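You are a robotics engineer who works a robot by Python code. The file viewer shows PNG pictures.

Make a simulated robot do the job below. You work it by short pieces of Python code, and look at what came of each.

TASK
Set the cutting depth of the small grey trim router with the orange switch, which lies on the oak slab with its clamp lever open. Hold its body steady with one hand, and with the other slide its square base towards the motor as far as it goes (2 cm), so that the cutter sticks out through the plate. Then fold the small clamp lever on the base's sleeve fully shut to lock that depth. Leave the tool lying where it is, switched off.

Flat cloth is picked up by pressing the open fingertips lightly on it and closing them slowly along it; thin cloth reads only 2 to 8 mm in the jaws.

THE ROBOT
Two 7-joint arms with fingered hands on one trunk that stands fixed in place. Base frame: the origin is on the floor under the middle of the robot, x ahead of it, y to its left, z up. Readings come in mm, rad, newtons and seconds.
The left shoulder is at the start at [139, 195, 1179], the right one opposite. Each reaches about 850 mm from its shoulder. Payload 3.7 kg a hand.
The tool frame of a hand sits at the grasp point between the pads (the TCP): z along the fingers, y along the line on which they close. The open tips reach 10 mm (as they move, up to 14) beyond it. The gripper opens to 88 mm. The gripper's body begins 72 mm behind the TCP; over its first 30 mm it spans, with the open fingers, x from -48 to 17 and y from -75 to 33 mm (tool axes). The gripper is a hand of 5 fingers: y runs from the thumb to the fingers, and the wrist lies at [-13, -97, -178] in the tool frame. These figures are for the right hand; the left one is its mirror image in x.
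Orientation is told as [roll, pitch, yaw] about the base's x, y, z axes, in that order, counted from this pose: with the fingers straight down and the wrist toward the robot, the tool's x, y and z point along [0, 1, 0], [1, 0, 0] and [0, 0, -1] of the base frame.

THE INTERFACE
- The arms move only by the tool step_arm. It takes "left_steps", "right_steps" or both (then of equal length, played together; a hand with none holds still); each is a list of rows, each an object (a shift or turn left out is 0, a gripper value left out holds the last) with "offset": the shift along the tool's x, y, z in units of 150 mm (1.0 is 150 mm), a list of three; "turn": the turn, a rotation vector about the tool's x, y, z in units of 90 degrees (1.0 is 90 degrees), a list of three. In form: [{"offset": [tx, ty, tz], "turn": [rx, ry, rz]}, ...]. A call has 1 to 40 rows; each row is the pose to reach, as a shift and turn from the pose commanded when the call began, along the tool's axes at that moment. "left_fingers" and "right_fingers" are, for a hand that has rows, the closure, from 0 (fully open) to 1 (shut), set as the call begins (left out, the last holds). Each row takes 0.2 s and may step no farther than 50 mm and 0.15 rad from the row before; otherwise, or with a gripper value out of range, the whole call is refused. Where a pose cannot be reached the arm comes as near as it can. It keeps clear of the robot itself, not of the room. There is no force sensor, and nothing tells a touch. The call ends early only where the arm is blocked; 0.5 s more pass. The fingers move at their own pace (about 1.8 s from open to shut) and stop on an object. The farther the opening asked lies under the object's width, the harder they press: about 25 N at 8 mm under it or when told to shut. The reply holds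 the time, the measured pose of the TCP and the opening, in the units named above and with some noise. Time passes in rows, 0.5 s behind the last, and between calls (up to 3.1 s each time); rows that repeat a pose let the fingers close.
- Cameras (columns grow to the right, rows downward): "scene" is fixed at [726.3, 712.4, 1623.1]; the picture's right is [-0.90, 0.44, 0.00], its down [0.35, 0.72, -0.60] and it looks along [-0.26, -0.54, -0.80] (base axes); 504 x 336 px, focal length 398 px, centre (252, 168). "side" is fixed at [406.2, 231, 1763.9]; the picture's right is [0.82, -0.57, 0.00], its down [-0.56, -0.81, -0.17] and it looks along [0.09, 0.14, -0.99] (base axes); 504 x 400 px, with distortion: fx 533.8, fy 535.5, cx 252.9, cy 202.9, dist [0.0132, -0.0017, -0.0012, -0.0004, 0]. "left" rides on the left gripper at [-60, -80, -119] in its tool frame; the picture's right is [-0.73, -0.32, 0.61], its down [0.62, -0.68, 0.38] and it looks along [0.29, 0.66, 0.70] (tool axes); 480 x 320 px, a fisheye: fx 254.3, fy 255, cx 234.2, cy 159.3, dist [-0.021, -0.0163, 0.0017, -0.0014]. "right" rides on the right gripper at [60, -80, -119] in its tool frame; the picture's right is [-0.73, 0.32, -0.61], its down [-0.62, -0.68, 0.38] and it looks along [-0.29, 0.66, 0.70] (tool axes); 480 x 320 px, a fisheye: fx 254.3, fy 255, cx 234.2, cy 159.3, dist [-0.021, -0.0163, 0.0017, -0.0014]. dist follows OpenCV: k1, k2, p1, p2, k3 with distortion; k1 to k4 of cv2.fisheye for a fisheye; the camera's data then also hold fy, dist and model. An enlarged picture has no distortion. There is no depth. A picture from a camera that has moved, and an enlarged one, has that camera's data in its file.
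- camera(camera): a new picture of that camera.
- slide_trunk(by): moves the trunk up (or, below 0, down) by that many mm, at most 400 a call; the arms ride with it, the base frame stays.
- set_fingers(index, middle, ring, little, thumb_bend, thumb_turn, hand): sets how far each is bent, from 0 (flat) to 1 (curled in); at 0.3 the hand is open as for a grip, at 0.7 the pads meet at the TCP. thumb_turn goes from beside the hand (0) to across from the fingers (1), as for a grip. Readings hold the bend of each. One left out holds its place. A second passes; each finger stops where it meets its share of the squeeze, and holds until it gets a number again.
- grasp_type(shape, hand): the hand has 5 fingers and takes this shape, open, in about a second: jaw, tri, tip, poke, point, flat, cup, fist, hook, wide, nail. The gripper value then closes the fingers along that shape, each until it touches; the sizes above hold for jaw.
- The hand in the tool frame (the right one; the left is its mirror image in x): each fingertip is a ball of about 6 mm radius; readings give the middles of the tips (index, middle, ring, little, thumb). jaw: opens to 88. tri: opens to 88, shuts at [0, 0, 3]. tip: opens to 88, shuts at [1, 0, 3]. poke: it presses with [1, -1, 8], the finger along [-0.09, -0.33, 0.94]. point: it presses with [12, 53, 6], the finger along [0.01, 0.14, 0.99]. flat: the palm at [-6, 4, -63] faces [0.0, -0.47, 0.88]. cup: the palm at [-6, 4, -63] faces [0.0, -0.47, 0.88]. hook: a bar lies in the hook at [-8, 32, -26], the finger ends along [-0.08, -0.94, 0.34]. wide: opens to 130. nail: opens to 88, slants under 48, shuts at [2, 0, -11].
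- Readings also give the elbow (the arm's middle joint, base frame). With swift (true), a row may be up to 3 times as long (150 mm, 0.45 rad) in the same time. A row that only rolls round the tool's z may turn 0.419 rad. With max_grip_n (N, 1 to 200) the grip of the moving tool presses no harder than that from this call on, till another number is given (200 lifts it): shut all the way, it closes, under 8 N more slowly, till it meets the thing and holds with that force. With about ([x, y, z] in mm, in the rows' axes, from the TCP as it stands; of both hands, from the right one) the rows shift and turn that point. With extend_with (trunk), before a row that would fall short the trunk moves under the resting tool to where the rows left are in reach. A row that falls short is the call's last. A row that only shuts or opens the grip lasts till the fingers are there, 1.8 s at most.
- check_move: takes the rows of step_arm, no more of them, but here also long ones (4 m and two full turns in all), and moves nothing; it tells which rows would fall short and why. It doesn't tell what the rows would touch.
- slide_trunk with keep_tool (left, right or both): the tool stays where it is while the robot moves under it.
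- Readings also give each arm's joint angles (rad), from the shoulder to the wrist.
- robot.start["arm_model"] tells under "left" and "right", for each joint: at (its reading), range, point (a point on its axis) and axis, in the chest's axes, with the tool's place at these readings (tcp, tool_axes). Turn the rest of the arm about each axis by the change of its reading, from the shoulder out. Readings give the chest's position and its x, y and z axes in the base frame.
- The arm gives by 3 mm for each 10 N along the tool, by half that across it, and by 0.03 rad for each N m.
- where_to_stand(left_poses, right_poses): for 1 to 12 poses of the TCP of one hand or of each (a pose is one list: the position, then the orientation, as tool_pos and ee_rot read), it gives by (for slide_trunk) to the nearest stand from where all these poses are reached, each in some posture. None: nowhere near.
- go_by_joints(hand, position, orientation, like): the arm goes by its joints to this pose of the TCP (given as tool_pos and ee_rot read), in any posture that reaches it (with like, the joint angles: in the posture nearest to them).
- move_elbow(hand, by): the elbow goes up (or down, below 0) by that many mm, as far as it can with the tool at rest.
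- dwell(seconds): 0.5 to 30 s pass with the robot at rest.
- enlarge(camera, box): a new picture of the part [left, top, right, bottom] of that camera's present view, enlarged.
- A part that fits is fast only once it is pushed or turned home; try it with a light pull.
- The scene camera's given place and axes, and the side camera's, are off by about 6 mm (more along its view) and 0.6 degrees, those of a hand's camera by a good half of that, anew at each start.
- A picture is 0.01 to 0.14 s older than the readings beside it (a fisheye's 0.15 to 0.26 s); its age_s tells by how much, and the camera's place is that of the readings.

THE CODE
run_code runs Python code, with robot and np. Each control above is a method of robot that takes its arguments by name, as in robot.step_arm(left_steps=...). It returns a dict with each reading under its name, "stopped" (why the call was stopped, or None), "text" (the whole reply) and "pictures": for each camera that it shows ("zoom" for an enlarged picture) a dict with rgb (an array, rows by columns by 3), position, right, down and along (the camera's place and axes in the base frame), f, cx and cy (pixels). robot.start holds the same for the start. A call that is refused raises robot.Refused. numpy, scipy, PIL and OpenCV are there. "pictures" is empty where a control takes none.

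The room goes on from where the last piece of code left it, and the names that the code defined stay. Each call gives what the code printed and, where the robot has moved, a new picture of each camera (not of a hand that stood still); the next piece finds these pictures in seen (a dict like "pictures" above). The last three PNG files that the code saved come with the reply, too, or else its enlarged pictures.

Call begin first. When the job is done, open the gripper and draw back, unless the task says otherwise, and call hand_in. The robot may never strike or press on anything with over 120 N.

Request:
begin()

```text
The code runs in /workdir/runs/start0.
time_s: 0.0
left_tool_pos: [390.3, 452.3, 1118.3]
left_ee_rot: [0.0, -0.001, 0.0]
left_width: 88.1
left_shape: jaw
left_bend: [0.3, 0.3, 0.3, 0.3, 0.3, 0.97]
left_fingertips: [[-4.9, 48.5, 2.0], [9.1, 51.0, 3.3], [23.0, 50.7, -0.4], [36.1, 47.8, -16.3], [0.2, -49.8, 1.3]]
left_joint angles: [0.115, 1.058, 1.103, 2.246, 1.421, -1.93, 0.218]
left_elbow: [127.7, 497.9, 1040.3]
right_tool_pos: [570.5, 61.8, 1163.2]
right_ee_rot: [-0.001, 0.0, -0.002]
right_width: 87.8
right_shape: jaw
right_bend: [0.3, 0.3, 0.3, 0.3, 0.3, 0.97]
right_fingertips: [[5.3, 49.1, 2.1], [-8.6, 50.1, 3.3], [-23.4, 50.1, -0.3], [-35.9, 48.3, -16.1], [0.7, -49.9, 0.6]]
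right_joint angles: [2.217, 0.271, -1.449, 1.805, -1.848, 1.674, -1.639]
right_elbow: [446.9, -256.1, 1289.8]
trunk travel left (down, up): [-200.0, 215.0]
chest position: [120.0, -0.3, 1185.3]
chest axes: [[0.954, 0.0002, -0.2998], [-0.0002, 1.0, 0.0], [0.2998, 0.0001, 0.954]]
at 0 s; pictures: scene, right, left, side
```

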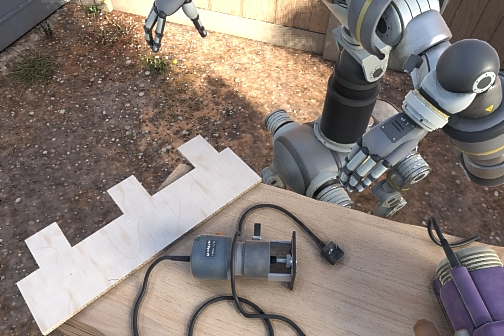

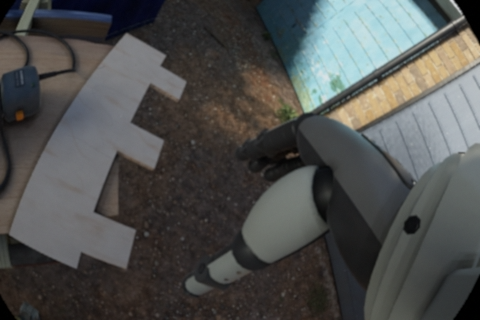

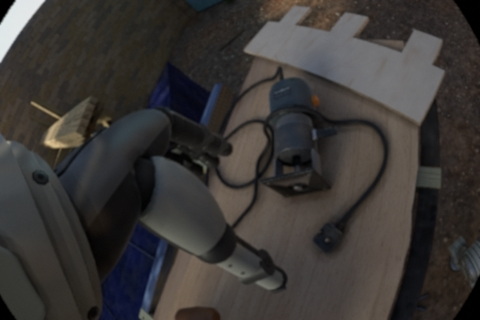

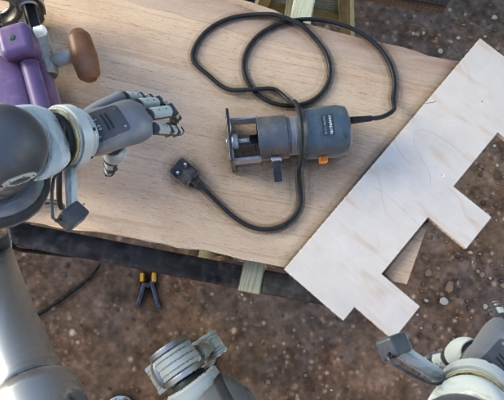

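```python
from PIL import Image
import json
print(robot.start.keys())
print(robot.start['arm_model'])
for k,v in robot.start['pictures'].items():
    print(k,{a:b for a,b in v.items() if a!='rgb'})
r=robot.enlarge(camera='side',box=[210,80,370,200])
Image.fromarray(r['pictures']['zoom']['rgb']).save('a.png')
print({a:b for a,b in r['pictures']['zoom'].items() if a!='rgb'}, r['pictures']['zoom']['rgb'].shape)
Z1=r['pictures']['zoom']
r=robot.enlarge(camera='scene',box=[175,200,325,310])
Z2=r['pictures']['zoom']
Image.fromarray(r['pictures']['zoom']['rgb']).save('b.png')
r=robot.enlarge(camera='left',box=[220,70,380,210])
Z3=r['pictures']['zoom']
Image.fromarray(r['pictures']['zoom']['rgb']).save('c.png')
```

```text
dict_keys(['stopped', 'text', 'time_s', 'left_tool_pos', 'left_ee_rot', 'left_width', 'left_shape', 'left_bend', 'left_fingertips', 'left_joint angles', 'left_elbow', 'right_tool_pos', 'right_ee_rot', 'right_width', 'right_shape', 'right_bend', 'right_fingertips', 'right_joint angles', 'right_elbow', 'trunk travel left (down, up)', 'chest position', 'chest axes', 'pictures', 'arm_model'])
{'left': {'at': [0.11537, 1.05749, 1.10252, 2.24554, 1.42, -1.93068, 0.21764], 'range': [[-1.15192, 2.96706], [-0.40143, 2.56563], [-2.56563, 2.56563], [0.03491, 2.51327], [-2.86234, 2.86234], [-2.00713, 2.00713], [-3.00197, 3.00197]], 'point': [[20.0, 125.0, 0.0], [20.0, 195.0, 0.0], [25.6, 282.0, -48.7], [49.6, 498.1, -137.6], [81.7, 506.8, -40.4], [132.9, 464.6, 157.7], [177.6, 464.6, 125.8]], 'axis': [[0.0, -1.0, 0.0], [0.9933, 0.0, 0.1151], [-0.0565, -0.8712, 0.4877], [0.9317, -0.2216, -0.2879], [-0.245, 0.202, -0.9483], [-0.1253, -0.9764, -0.1757], [-0.8136, -0.0002, 0.5814]], 'slides': [False, False, False, False, False, False, False], 'tcp': [278.6, 452.1, 17.1], 'tool_axes':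 [[-0.0002, 1.0, 0.0], [0.954, 0.0002, 0.2998], [0.2998, 0.0001, -0.954]]}, 'right': {'at': [2.21587, 0.2707, -1.44915, 1.80519, -1.84848, 1.67325, -1.63956], 'range': [[-1.15192, 2.96706], [-0.40143, 2.56563], [-2.56563, 2.56563], [0.03491, 2.51327], [-2.86234, 2.86234], [-2.00713, 2.00713], [-3.00197, 3.00197]], 'point': [[20.0, -125.0, 0.0], [20.0, -195.0, 0.0], [96.9, -221.7, 57.8], [280.4, -255.3, 200.5], [299.6, -158.9, 230.5], [290.5, 48.4, 254.5], [335.3, 48.4, 222.5]], 'axis': [[0.0, -1.0, 0.0], [0.6012, 0.0, -0.7991], [0.77, -0.2674, 0.5793], [-0.6227, -0.1169, 0.7737], [-0.0434, 0.9924, 0.115], [-0.5807, 0.0686, -0.8113], [0.8132, 0.0, -0.582]], 'slides': [False, False, False, False, False, False, False], 'tcp': [436.2, 61.0, 113.8], 'tool_axes': [[0.0, 1.0, 0.0], [0.9542, 0.0, 0.2992], [0.2992, 0.0, -0.9542]]}}
scene {'position': array([ 726.3,  712.4, 1623.1]), 'right': array([-0.9002,  0.4354,  0.    ]), 'down': array([ 0.3478,  0.719 , -0.6018]), 'along': array([-0.262 , -0.5417, -0.7987]), 'f': 397.8, 'cx': 252.0, 'cy': 168.0, 'age_s': 0.028}
right {'position': array([ 491.3,  122.2, 1281.5]), 'right': array([ 0.3242, -0.7254,  0.6072]), 'down': array([-0.6813, -0.6244, -0.3822]), 'along': array([ 0.6563, -0.2898, -0.6966]), 'f': 254.3, 'cx': 234.2, 'cy': 159.3, 'fy': 255.0, 'dist': array([-0.021 , -0.0163,  0.0017, -0.0014]), 'model': 'fisheye', 'age_s': 0.185}
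left {'position': array([ 312.5,  392. , 1236.4]), 'right': array([-0.3236, -0.7251, -0.6079]), 'down': array([-0.6806,  0.6247, -0.3829]), 'along': array([ 0.6573,  0.2898, -0.6957]), 'f': 254.3, 'cx': 234.2, 'cy': 159.3, 'fy': 255.0, 'dist': array([-0.021 , -0.0163,  0.0017, -0.0014]), 'model': 'fisheye', 'age_s': 0.214}
side {'position': array([ 406.2,  231. , 1763.9]), 'right': array([ 0.8246, -0.5657,  0.    ]), 'down': array([-0.5578, -0.813 , -0.1671]), 'along': array([ 0.0945,  0.1378, -0.9859]), 'f': 533.8, 'cx': 252.9, 'cy': 202.9, 'fy': 535.5, 'dist': array([ 0.0132, -0.0017, -0.0012, -0.0004,  0.    ]), 'model': 'radial', 'age_s': 0.021}
{'position': array([ 406.2,  231. , 1763.9]), 'right': array([ 0.8246, -0.5657,  0.    ]), 'down': array([-0.5578, -0.813 , -0.1671]), 'along': array([ 0.0945,  0.1378, -0.9859]), 'f': 1682.2, 'cx': 134.9, 'cy': 394.9, 'age_s': 0.021} (396, 504, 3)
at 0 s; pictures: a.png, b.png, c.png
```

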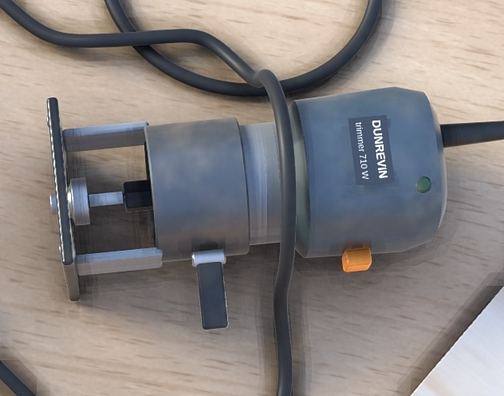

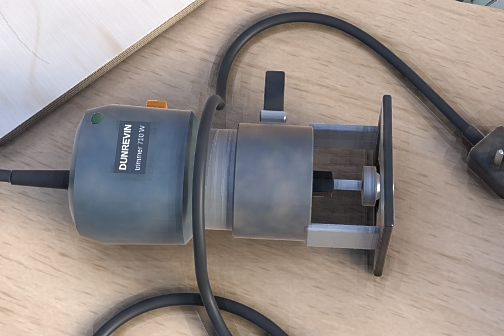

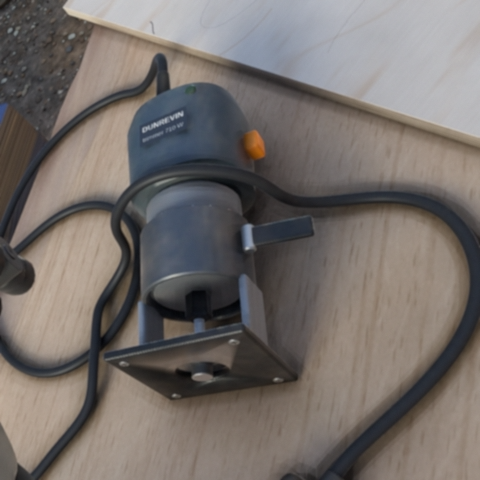

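```python
import cv2
from scipy.spatial.transform import Rotation as Rot
def ray(c,u,v):
    f=c['f']; fy=c.get('fy',f)
    x=(u-c['cx'])/f; y=(v-c['cy'])/fy
    m=c.get('model')
    if m=='fisheye':
        K=np.array([[f,0,c['cx']],[0,fy,c['cy']],[0,0,1.]])
        k=c['dist']; td=np.hypot(x,y); t=td
        for i in range(20):
            t=td/(1+k[0]*t**2+k[1]*t**4+k[2]*t**6+k[3]*t**8)
        s=np.sin(t)/max(td,1e-9)
        d=np.array([x*s,y*s,np.cos(t)])
    elif m=='radial':
        K=np.array([[f,0,c['cx']],[0,fy,c['cy']],[0,0,1.]])
        p=cv2.undistortPoints(np.array([[[u,v]]],float),K,np.array(c['dist']))[0,0]
        d=np.array([p[0],p[1],1])
    else: d=np.array([x,y,1.])
    w=d[0]*np.array(c['right'])+d[1]*np.array(c['down'])+d[2]*np.array(c['along'])
    return np.array(c['position'],float), w/np.linalg.norm(w)
def proj(c,P):
    q=np.array(P,float)-np.array(c['position'])
    X=np.array([q@c['right'],q@c['down'],q@c['along']])
    f=c['f']; fy=c.get('fy',f); m=c.get('model')
    if m=='fisheye':
        r=np.hypot(X[0],X[1]); t=np.arctan2(r,X[2]); k=c['dist']
        td=t*(1+k[0]*t**2+k[1]*t**4+k[2]*t**6+k[3]*t**8)
        x,y=X[0]/r*td,X[1]/r*td
    elif m=='radial':
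        x,y=X[0]/X[2],X[1]/X[2]; k=c['dist']; r2=x*x+y*y
        s=1+k[0]*r2+k[1]*r2*r2
        x,y=x*s+2*k[2]*x*y+k[3]*(r2+2*x*x), y*s+k[2]*(r2+2*y*y)+2*k[3]*x*y
    else: x,y=X[0]/X[2],X[1]/X[2]
    return np.array([c['cx']+f*x,c['cy']+fy*y])
def tri(*obs):
    A=np.zeros((3,3));b=np.zeros(3);rs=[]
    for c,u,v in obs:
        o,d=ray(c,u,v);M=np.eye(3)-np.outer(d,d);A+=M;b+=M@o;rs.append((o,d))
    P=np.linalg.solve(A,b)
    return P.round(1),[round(float(np.linalg.norm(np.cross(P-o,d))),1) for o,d in rs]
def onz(c,u,v,z):
    o,d=ray(c,u,v); return (o+d*(z-o[2])/d[2]).round(1)
def zoom(cam,box,name=None,scale=2):
    z=robot.enlarge(camera=cam,box=box)['pictures']['zoom']
    if name:
        im=Image.fromarray(z['rgb']); im=im.resize((int(im.width*scale),int(im.height*scale)),Image.BICUBIC); im.save(name)
        z=dict(z); z['rgb']=np.array(im); z['f']*=scale; z['cx']=(z['cx']+.5)*scale-.5; z['cy']=(z['cy']+.5)*scale-.5
    return z
print('led',tri((Z1,424,184),(Z2,97,118),(Z3,191,91)))
print('switch',tri((Z1,356,260),(Z2,157,103),(Z3,256,145)))
print('lever tip',tri((Z1,216,328),(Z2,275,71),(Z3,312,224)))
print('plate corner a',tri((Z1,52,98),(Z2,380,275),(Z3,105,355)))
print('plate corner b',tri((Z1,68,263),(Z2,392,135),(Z3,243,326)))
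print('plate corner c',tri((Z1,74,299),(Z2,387,95),(Z3,297,376)))
Za=zoom('side',[220,100,304,190],'a.png')
Zb=zoom('scene',[222,215,306,295],'b.png')
Zc=zoom('left',[260,105,345,195],'c.png')
```

```text
led (array([666.3, 352.5, 926.6]), [5.6, 3.4, 4.3])
switch (array([622.4, 343.5, 892.5]), [6.1, 4.3, 5.6])
lever tip (array([541. , 355.7, 896.3]), [4.2, 2.2, 3.5])
plate corner a (array([546.3, 507.1, 904.4]), [3.6, 2.5, 5.0])
plate corner b (array([498.9, 427.6, 909.1]), [0.3, 7.1, 7.3])
plate corner c (array([480.8, 410.6, 894.5]), [11.5, 8.4, 13.5])
at 0 s; pictures: a.png, b.png, c.png
```

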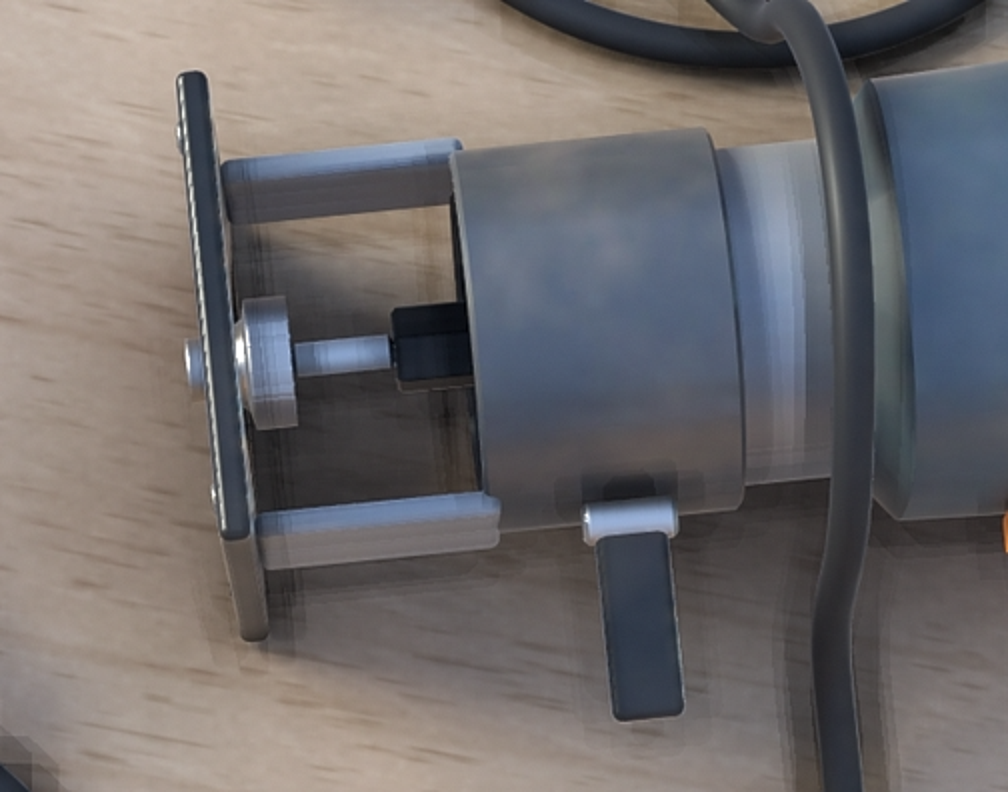

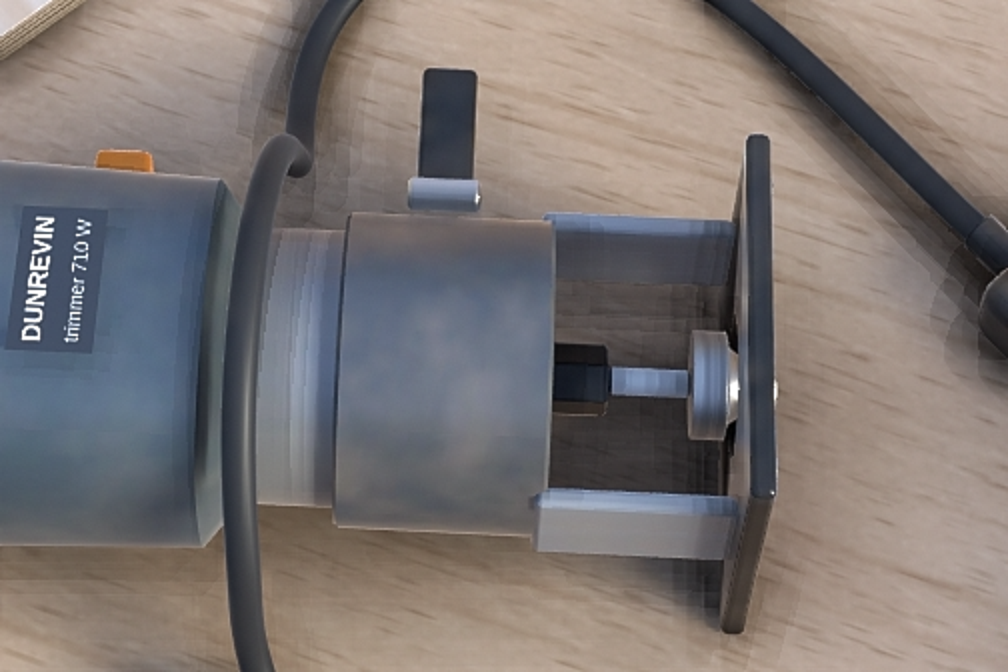

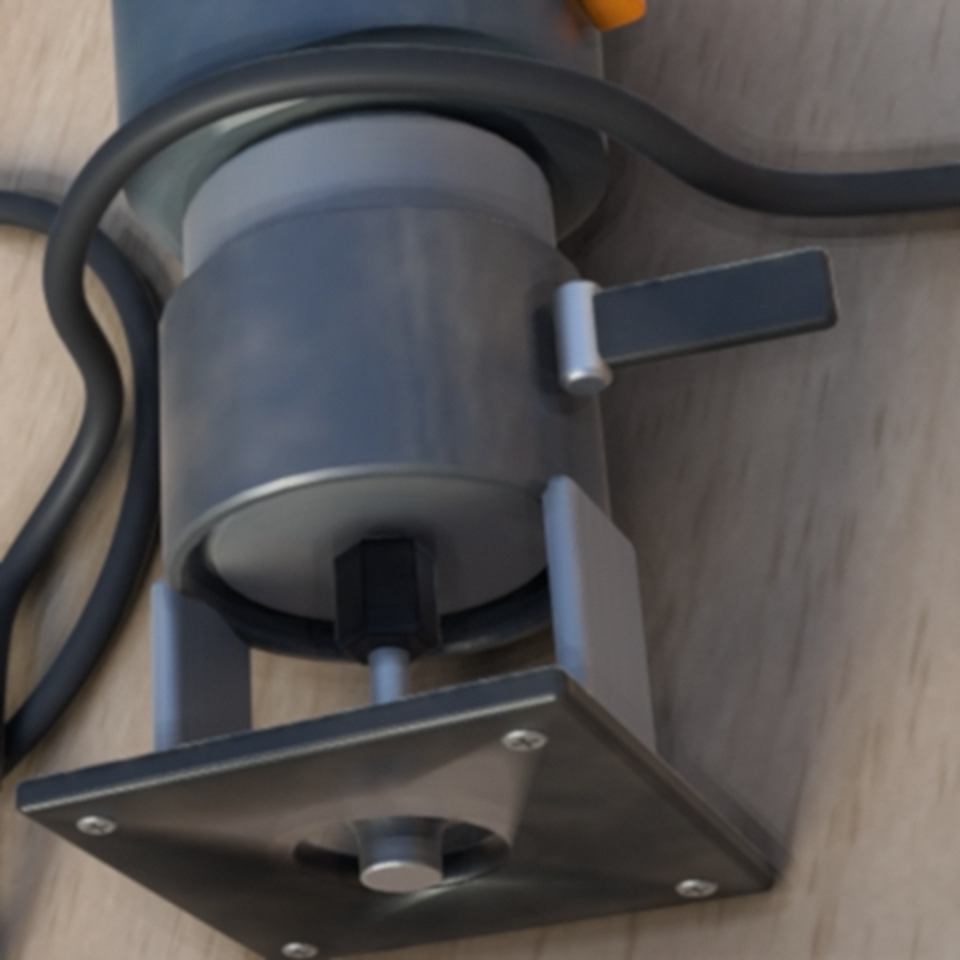

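```python
print('top far',tri((Za,192,73),(Zb,763,495),(Zc,22,795)))
print('top near',tri((Za,235,537),(Zb,757,137),(Zc,560,677)))
print('bot near',tri((Za,255,638),(Zc,768,875)))
print('lever tip plate side',tri((Za,614,718),(Zb,477,71),(Zc,835,320)))
print('lever tip motor side',tri((Za,684,712),(Zb,424,70),(Zc,826,252)))
print('hinge plate side',tri((Za,584,523),(Zb,480,194),(Zc,587,380)))
print('hinge motor side',tri((Za,677,517),(Zb,409,192),(Zc,577,287)))
print('bit',tri((Za,187,365),(Zb,776,390),(Zc,400,877)))
S=robot.start['pictures']
print('plug',tri((S['side'],183,172),(S['scene'],333,253),(S['left'],328,238)))
print('board corner',tri((S['side'],285,270),(S['scene'],262,180),(S['left'],420,123)))
z=zoom('side',[160,0,440,260],'a.png')
z2=zoom('scene',[110,170,380,336],'b.png')
z3=zoom('right',[0,10,120,150],'c.png')
```

```text
top far (array([534.9, 496.3, 931.4]), [5.2, 2.7, 4.2])
top near (array([493.3, 419.9, 932.1]), [3.7, 2.0, 3.1])
bot near (array([497.4, 423.4, 830.6]), [2.9, 2.9])
lever tip plate side (array([535.1, 359.2, 896.5]), [4.4, 2.3, 3.7])
lever tip motor side (array([546.6, 352.9, 895.3]), [4.5, 2.5, 3.9])
hinge plate side (array([550.8, 391.9, 901.8]), [4.8, 2.4, 3.9])
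hinge motor side (array([566. , 383.5, 901.3]), [4.5, 2.3, 3.6])
bit (array([507.9, 461.9, 889.9]), [5.2, 2.4, 4.4])
plug (array([420.7, 467.3, 859.6]), [4.3, 1.4, 3.7])
board corner (array([469.5, 232.4, 852.9]), [3.8, 1.7, 2.3])
at 0 s; pictures: a.png, b.png, c.png
```

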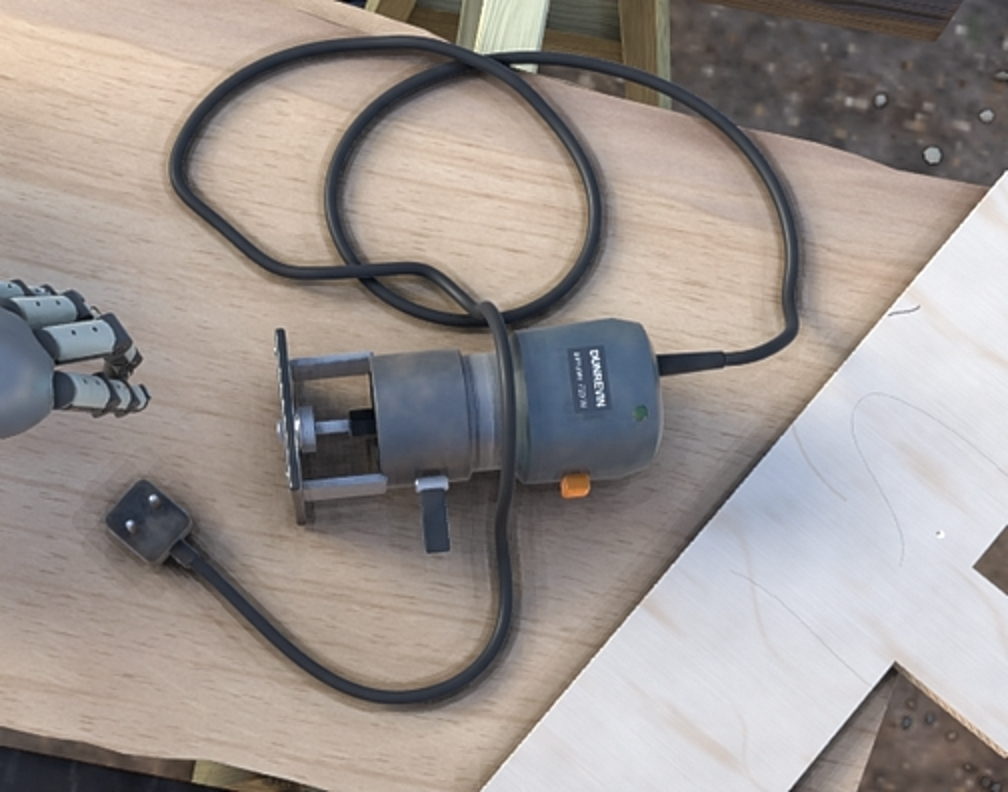

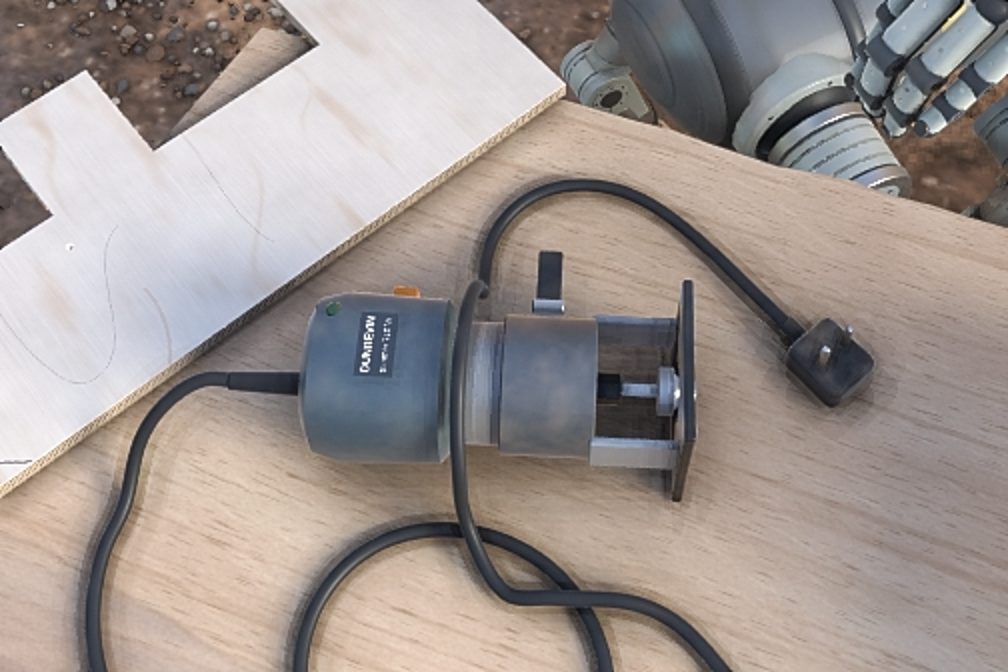

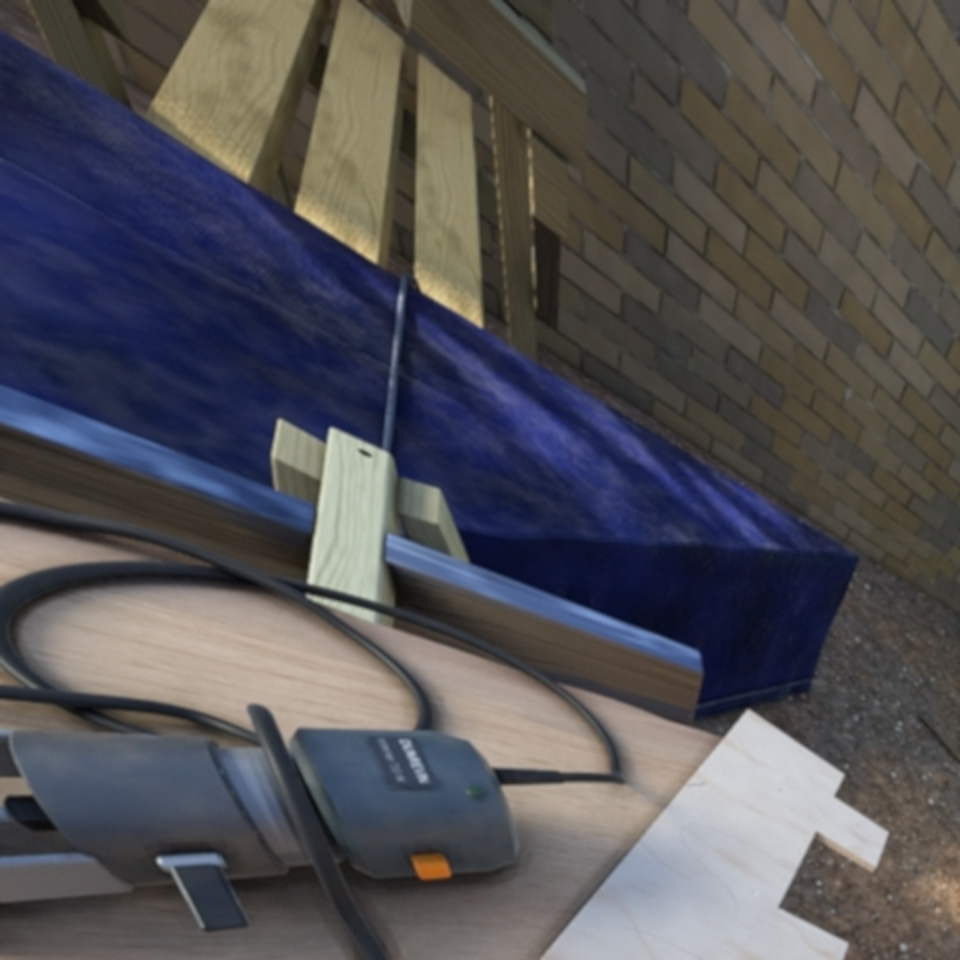

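```python
R0=np.array([[0,1,0],[1,0,0],[0,0,-1.]]).T
def e2R(e): return Rot.from_euler('xyz',e).as_matrix()@R0
def R2e(R): return Rot.from_matrix(R@R0.T).as_euler('xyz')
th=np.radians(-28.6)
A=np.array([np.cos(th),np.sin(th),0]); N=np.array([-np.sin(th),np.cos(th),0]); U=np.array([0,0,1.])
O=np.array([514,458,887.])
def W(s,l,h): return O+s*A+l*N+h*U
def L(P): q=np.array(P)-O; return np.array([q@A,q@N,q@U]).round(1)
def Ryz(y,z):
    z=np.array(z,float);z/=np.linalg.norm(z);y=np.array(y,float);y-=z*(y@z);y/=np.linalg.norm(y)
    return np.array([np.cross(y,z),y,z]).T
def pose(p,R): return [float(x) for x in p]+[float(x) for x in R2e(R)]
for t in [0,10,20,30,45]:
    a=np.radians(t); R=Ryz(N*np.cos(a)+U*np.sin(a),N*np.sin(a)-U*np.cos(a))
    r=robot.where_to_stand(right_poses=[pose(W(175,0,0),R),pose(W(175,0,80),R)])
    print(t,r['text'])
print(robot.start['text'])
```

```text
0 by: None
10 by: None
20 by: -200.0
30 by: -200.0
45 by: -200.0
time_s: 0.0
left_tool_pos: [390.3, 452.3, 1118.3]
left_ee_rot: [0.0, -0.001, 0.0]
left_width: 88.1
left_shape: jaw
left_bend: [0.3, 0.3, 0.3, 0.3, 0.3, 0.97]
left_fingertips: [[-4.9, 48.5, 2.0], [9.1, 51.0, 3.3], [23.0, 50.7, -0.4], [36.1, 47.8, -16.3], [0.2, -49.8, 1.3]]
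left_joint angles: [0.115, 1.058, 1.103, 2.246, 1.421, -1.93, 0.218]
left_elbow: [127.7, 497.9, 1040.3]
right_tool_pos: [570.5, 61.8, 1163.2]
right_ee_rot: [-0.001, 0.0, -0.002]
right_width: 87.8
right_shape: jaw
right_bend: [0.3, 0.3, 0.3, 0.3, 0.3, 0.97]
right_fingertips: [[5.3, 49.1, 2.1], [-8.6, 50.1, 3.3], [-23.4, 50.1, -0.3], [-35.9, 48.3, -16.1], [0.7, -49.9, 0.6]]
right_joint angles: [2.217, 0.271, -1.449, 1.805, -1.848, 1.674, -1.639]
right_elbow: [446.9, -256.1, 1289.8]
trunk travel left (down, up): [-200.0, 215.0]
chest position: [120.0, -0.3, 1185.3]
chest axes: [[0.954, 0.0002, -0.2998], [-0.0002, 1.0, 0.0], [0.2998, 0.0001, 0.954]]
at 0 s; pictures: scene, side
```

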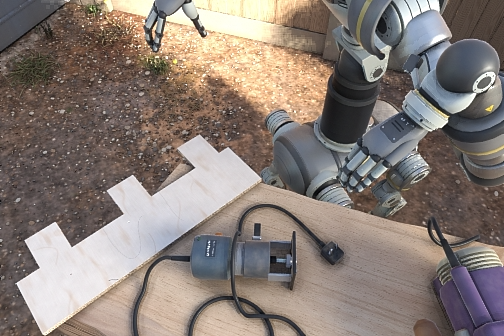

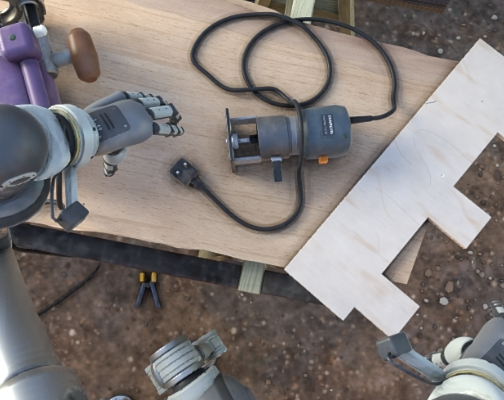

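```python
sd=S['side'];sc=S['scene']
for uv in [(15,222),(150,245),(285,268),(455,62),(250,0)]: print('slab',uv,onz(sd,*uv,842), L(onz(sd,*uv,842)))
P=tri((sd,84,55),(sc,428,333)); print('knob',P,L(P[0]))
zz=zoom('side',[0,0,160,130],'a.png'); zz2=zoom('scene',[384,200,504,336],'b.png')
for p in [(504,250),(400,218),(262,182)]: print(onz(sc,*p,842))
# cord by stereo between Z1 (side) and Z2 (scene)
c1=[(120,38),(160,36),(200,37),(235,58),(262,80),(277,105),(286,150),(288,200),(288,250),(282,300),(284,350)]
c2=np.array([(250,27),(232,50),(222,80),(219,100),(211,104),(203,140),(199,190),(200,240),(205,285),(215,320),(228,336)],float)
c3=np.array([(420,203),(380,196),(330,200),(295,202),(265,185),(230,174),(190,171),(150,178),(125,197),(117,220),(126,250),(120,272),(99,310),(95,350)],float)
def dens(c): 
    t=np.linspace(0,len(c)-1,400); return np.c_[np.interp(t,range(len(c)),c[:,0]),np.interp(t,range(len(c)),c[:,1])]
d3=dens(c3)
for uv in c1:
    best=min(((tri((Z1,*uv),(Z3,*q))) for q in d3),key=lambda x:x[1][0])
    print(uv,L(best[0]),best[1])
```

```text
slab (15, 222) [134.9 565.6 842. ] [-384.4  -87.   -45. ]
slab (150, 245) [306.3 399.7 842. ] [-154.4 -150.6  -45. ]
slab (285, 268) [476.1 235.5 842. ] [  73.2 -213.5  -45. ]
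slab (455, 62) [946.4 365.3 842. ] [424.  125.6 -45. ]
slab (250, 0) [706.7 678.5 842. ] [ 63.6 285.8 -45. ]
knob (array([399.8, 683.5, 969.2]), [5.1, 5.1]) [-208.2  143.3   82.2]
[ 82.5 612.8 842. ]
[232.1 453.9 842. ]
[466.8 230.9 842. ]
(120, 38) [ 44.4 110.4 -46.5] [3.4, 3.4]
(160, 36) [ 67.2 121.6 -69.9] [0.1, 0.1]
(200, 37) [ 90.4 117.2 -66.5] [0.1, 0.1]
(235, 58) [109.  100.5 -61.7] [0.0, 0.0]
(262, 80) [121.1  78.9 -43.6] [0.1, 0.1]
(277, 105) [119.6  40.4  23.4] [0.0, 0.0]
(286, 150) [119.5  10.4  39. ] [0.0, 0.0]
(288, 200) [118.  -14.9  33.5] [0.1, 0.1]
(288, 250) [117.  -37.1  16.3] [0.1, 0.1]
(282, 300) [114.3 -56.5 -15.9] [0.0, 0.0]
(284, 350) [114.8 -79.8 -40.2] [0.2, 0.2]
at 0 s; pictures: a.png, b.png
```

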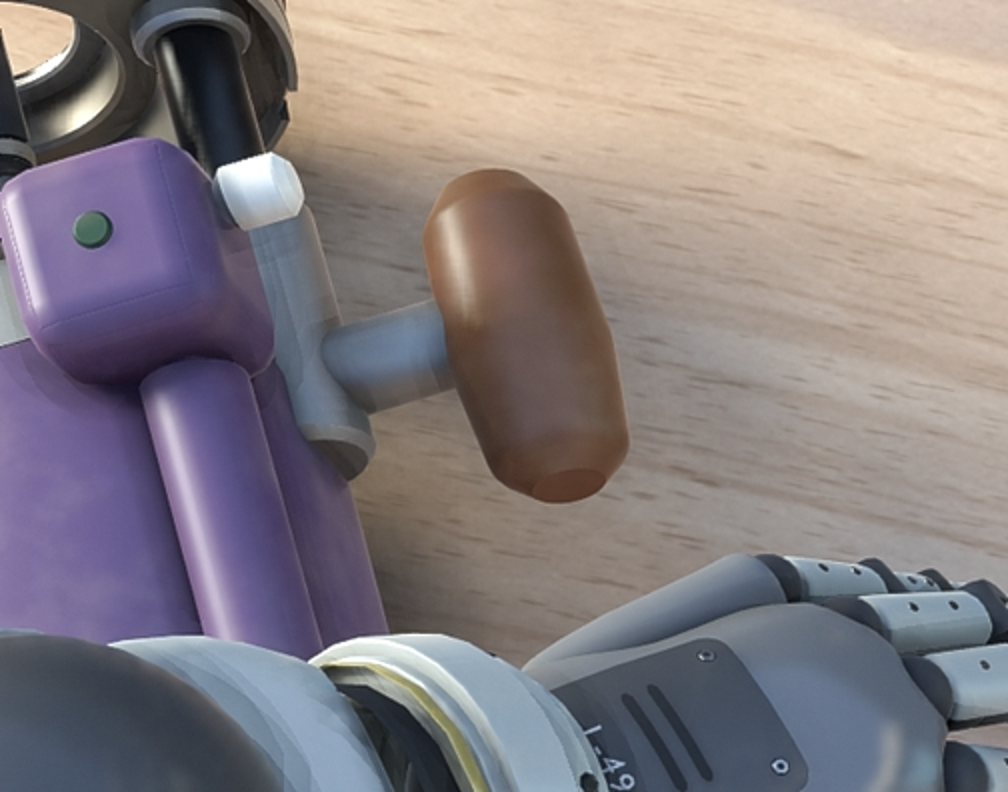

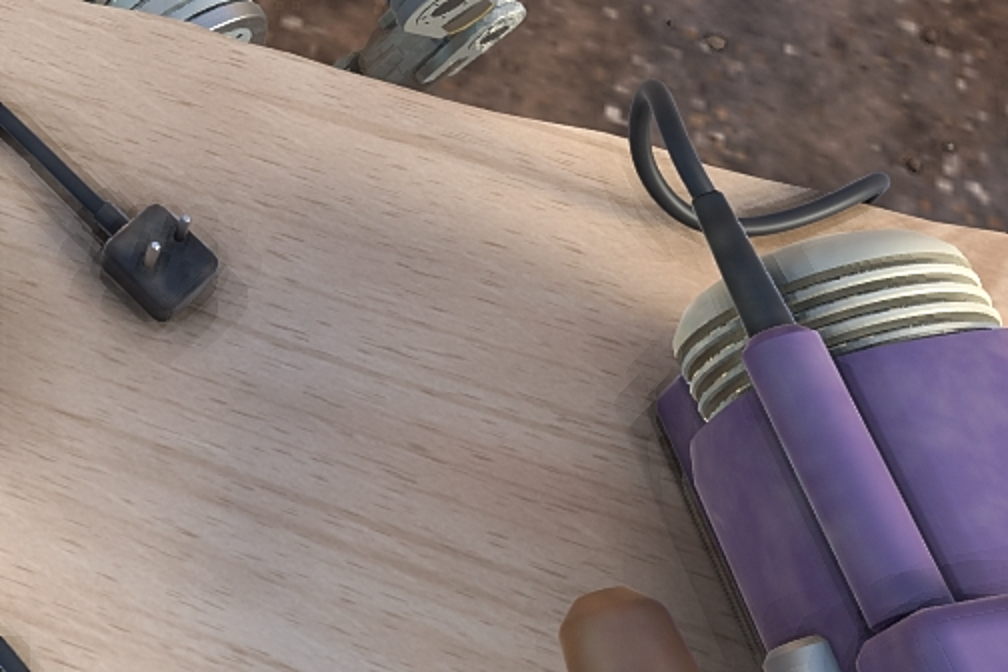

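```python
print('relief base',tri((zz,300,700),(zz2,770,335)))
print('box corner',tri((zz,195,365),(zz2,900,610)))
print('white knob',tri((zz,260,190),(zz2,800,650)))
last=dict(robot.start)
cmd={h:(np.array(last[h+'_tool_pos'],float),e2R(last[h+'_ee_rot'])) for h in ['left','right']}
def upd(r):
    global last
    last={**last,**r}
def meas(h): return np.array(last[h+'_tool_pos'],float),e2R(last[h+'_ee_rot'])
def sync(h): cmd[h]=meas(h)
def mkrows(h,wps,step=25,ang=0.10,hold=0):
    p0,Rc=cmd[h]; pp,RR=p0,Rc; rows=[]
    for p,R in wps:
        p=np.array(p,float); R=RR if R is None else R
        rv=Rot.from_matrix(RR.T@R).as_rotvec()
        n=max(1,int(np.ceil(max(np.linalg.norm(p-pp)/step,np.linalg.norm(rv)/ang))))
        for i in range(1,n+1):
            pi=pp+(p-pp)*i/n; Ri=RR@Rot.from_rotvec(rv*i/n).as_matrix()
            rows.append({'offset':list(map(float,Rc.T@(pi-p0)/150)),'turn':list(map(float,Rot.from_matrix(Rc.T@Ri).as_rotvec()/(np.pi/2)))})
        pp,RR=p,R
    rows+= [rows[-1]]*hold
    return rows,(pp,RR)
def rep(h):
    p,R=meas(h)
    print(h,'L',L(p),'err',(L(p)-L(cmd[h][0])).round(1),'rot err',np.degrees(Rot.from_matrix(R@cmd[h][1].T).as_rotvec()).round(1),'w',last[h+'_width'],'elbow',last[h+'_elbow'],'q',last[h+'_joint angles'])
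def go(h,wps,step=25,ang=0.10,hold=0,fingers=None,**kw):
    rows,end=mkrows(h,wps,step,ang,hold)
    a={h+'_steps':rows}
    if fingers is not None: a[h+'_fingers']=fingers
    r=robot.step_arm(**a,**kw); upd(r); cmd[h]=end
    if r['stopped']: print('STOPPED',r['stopped']); rep(h); sync(h)
    else: rep(h)
    return r
def chk(h,wps,step=40,ang=0.14):
    rows,end=mkrows(h,wps,step,ang)
    r=robot.check_move(**{h+'_steps':rows}); print(len(rows),r['text'][:600]); return r
RL=Ryz(A,-U)
chk('left',[(W(60,20,170),RL)])
```

```text
relief base (array([302. , 621.9, 993.1]), [2.5, 2.5])
box corner (array([327.1, 709.8, 993. ]), [5.2, 5.2])
white knob (array([ 373.8,  710.8, 1027. ]), [14.6, 14.6])
5 every row is in reach
left fingertips at the last pose, as now bent (base frame): [[617.0, 419.0, 1055.0], [625.0, 431.0, 1054.0], [632.0, 443.0, 1057.0], [636.0, 455.0, 1073.0], [533.0, 471.0, 1056.0]]
at 0 s; pictures: scene, side
```

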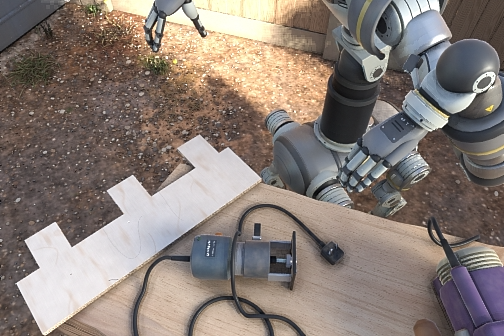

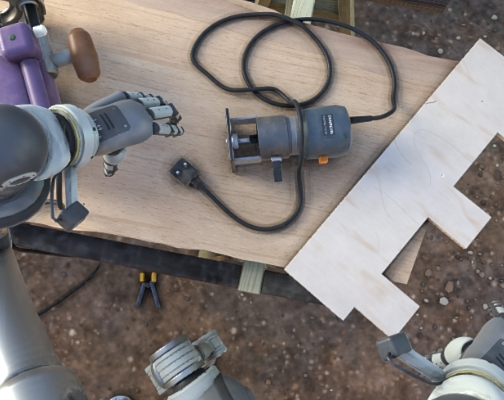

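```python
from scipy.optimize import least_squares
AM=robot.start['arm_model']
def fk(h,q,chest=None):
    m=AM[h]; R=np.eye(3); t=np.zeros(3); pts=[]
    for i in range(7):
        p=np.array(m['point'][i]); a=np.array(m['axis'][i]); a/=np.linalg.norm(a)
        pts.append(R@p+t)
        Ri=Rot.from_rotvec(a*(q[i]-m['at'][i])).as_matrix()
        t=t+R@(p-Ri@p); R=R@Ri
    P=R@np.array(m['tcp'])+t; RT=R@np.array(m['tool_axes']).T
    c,C=chest if chest is not None else (np.array(last['chest position']),np.array(last['chest axes']).T)
    return C@P+c,C@RT,np.array([C@x+c for x in pts])
P,R,pts=fk('left',last['left_joint angles']);print(P,R2e(R),pts.round(0))
rng=np.random.default_rng(0)
def ikall(h,p,R,n=40,chest=None):
    lo,hi=np.array(AM[h]['range']).T; out=[]
    def res(q):
        P,RT,_=fk(h,q,chest); return np.r_[(P-p)/100,Rot.from_matrix(RT@R.T).as_rotvec()]
    for k in range(n):
        q0=lo+(hi-lo)*rng.random(7) if k%2 else np.clip(np.array(last[h+'_joint angles'])+rng.normal(0,.5,7),lo+.01,hi-.01)
        s=least_squares(res,q0,bounds=(lo,hi),max_nfev=60)
        if s.cost<1e-6: out.append((s.x,fk(h,s.x,chest)[2][3]))
    return out
for q,e in sorted(ikall('left',W(60,20,170),RL,30),key=lambda x:x[1][2]): print(q.round(2),e.round(0))
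```

```text
[ 390.84308911  451.61542205 1118.30671709] [ 0.00012464 -0.00061157 -0.00034597] [[ 139.  125. 1179.]
 [ 139.  195. 1179.]
 [ 130.  282. 1131.]
 [ 126.  498. 1039.]
 [ 186.  507. 1122.]
 [ 294.  464. 1296.]
 [ 327.  464. 1252.]]
[ 0.96  0.71  0.36  1.66 -2.15  1.99  2.63] [ 311.  421. 1003.]
[ 0.83  1.25 -0.09  1.66  1.53 -1.43 -0.34] [ 219.  510. 1102.]
[ 0.84  1.26 -0.1   1.66  1.54 -1.42 -0.33] [ 217.  511. 1105.]
[ 0.85  1.29 -0.14  1.66  1.57 -1.39 -0.33] [ 214.  513. 1113.]
[ 1.28  1.47 -0.75  1.66  1.75 -1.19 -0.35] [ 197.  524. 1166.]
[ 1.88 -0.07  1.42  1.66 -0.98 -2.   -1.91] [ 473.  200. 1187.]
[-0.6   1.66  1.02  1.66  1.86 -1.07 -0.38] [ 191.  524. 1200.]
[-0.27  1.69  0.65  1.66 -1.23  1.02  2.74] [ 190.  523. 1214.]
[-0.1   1.73  0.43  1.66  1.97 -0.98 -0.42] [ 189.  522. 1228.]
[-0.08  1.73  0.41  1.66 -1.17  0.97  2.72] [ 189.  521. 1229.]
[ 0.04  1.8   0.22  1.66  2.07 -0.9  -0.47] [ 189.  517. 1252.]
[2.64 0.13 2.23 1.66 1.38 1.17 1.07] [ 387.  263. 1393.]
[ 2.93  0.44  2.57  1.66 -2.28 -0.77 -1.84] [ 306.  351. 1423.]
[2.93 0.44 2.57 1.66 0.87 0.77 1.3 ] [ 306.  351. 1423.]
at 0 s; pictures: none, as the robot has not moved
```

```python
r=robot.move_elbow(hand='left',by=100); upd(r); print(r['stopped']); rep('left')
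r=go('left',[(W(60,20,170),RL)])
V1=r['pictures']
```

```text
None
left L [-103.4  -61.7  230.1] err [ 2.5  2.5 -1.2] rot err [ 0.   0.3 -0.1] w 88.1 elbow [32.8, 506.0, 1137.3] q [-0.827, 1.136, 1.698, 2.244, 1.602, -1.475, 0.244]
left L [ 63.1  18.9 169.9] err [ 3.1 -1.1 -0.1] rot err [-0.1  0.1  0.2] w 88.1 elbow [195.0, 523.5, 1193.2] q [-0.81, 1.658, 1.239, 1.655, 1.845, -1.086, -0.37]
at 4 s; pictures: scene, left, side
```

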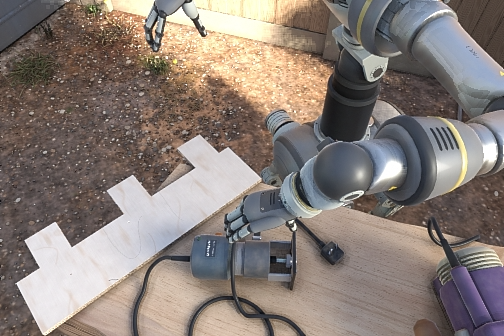

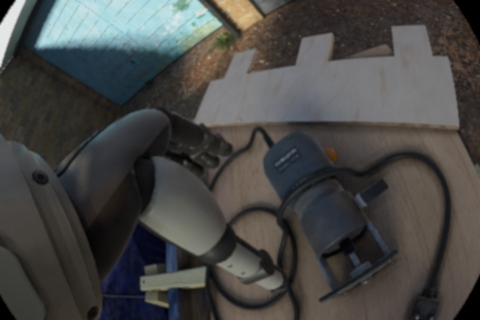

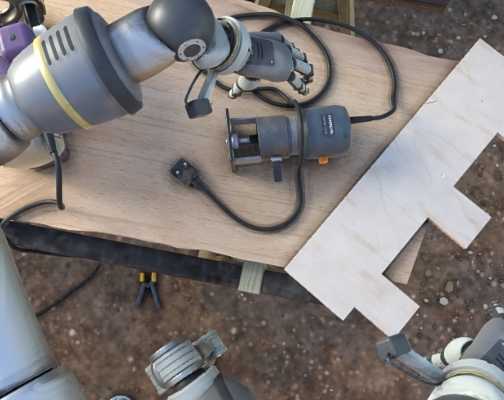

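```python
sync('left')
def zoomat(cam,P,half,name=None,scale=2):
    c=robot.camera(camera=cam)['pictures'][cam]
    u,v=proj(c,P); H,Wd=c['rgb'].shape[:2]
    box=[int(max(0,u-half)),int(max(0,v-half)),int(min(Wd,u+half)),int(min(H,v+half))]
    return zoom(cam,box,name,scale)
H1=zoomat('left',W(100,0,0),95,'a.png')
go('left',[(W(150,50,150),RL)])
H2=zoomat('left',W(100,0,0),110,'b.png')
go('left',[(W(130,130,150),Ryz(A*np.cos(.7)-N*np.sin(.7),-U))])
H3=zoomat('left',W(100,0,0),110,'c.png')
```

```text
left L [148.2  49.9 148.8] err [-1.8 -0.1 -1.2] rot err [ 0.3  0.2 -0.4] w 88.1 elbow [282.3, 492.7, 1225.2] q [-0.881, 1.955, 1.119, 1.337, 2.016, -0.934, -0.492]
left L [132.1 113.6 150.6] err [  2.1 -16.4   0.6] rot err [-0.1 -0.2  8. ] w 88.1 elbow [399.6, 403.0, 1197.3] q [-1.164, 2.389, 1.285, 0.215, 2.445, -1.613, -1.58]
at 7 s; pictures: scene, left, side, a.png, b.png, c.png
```

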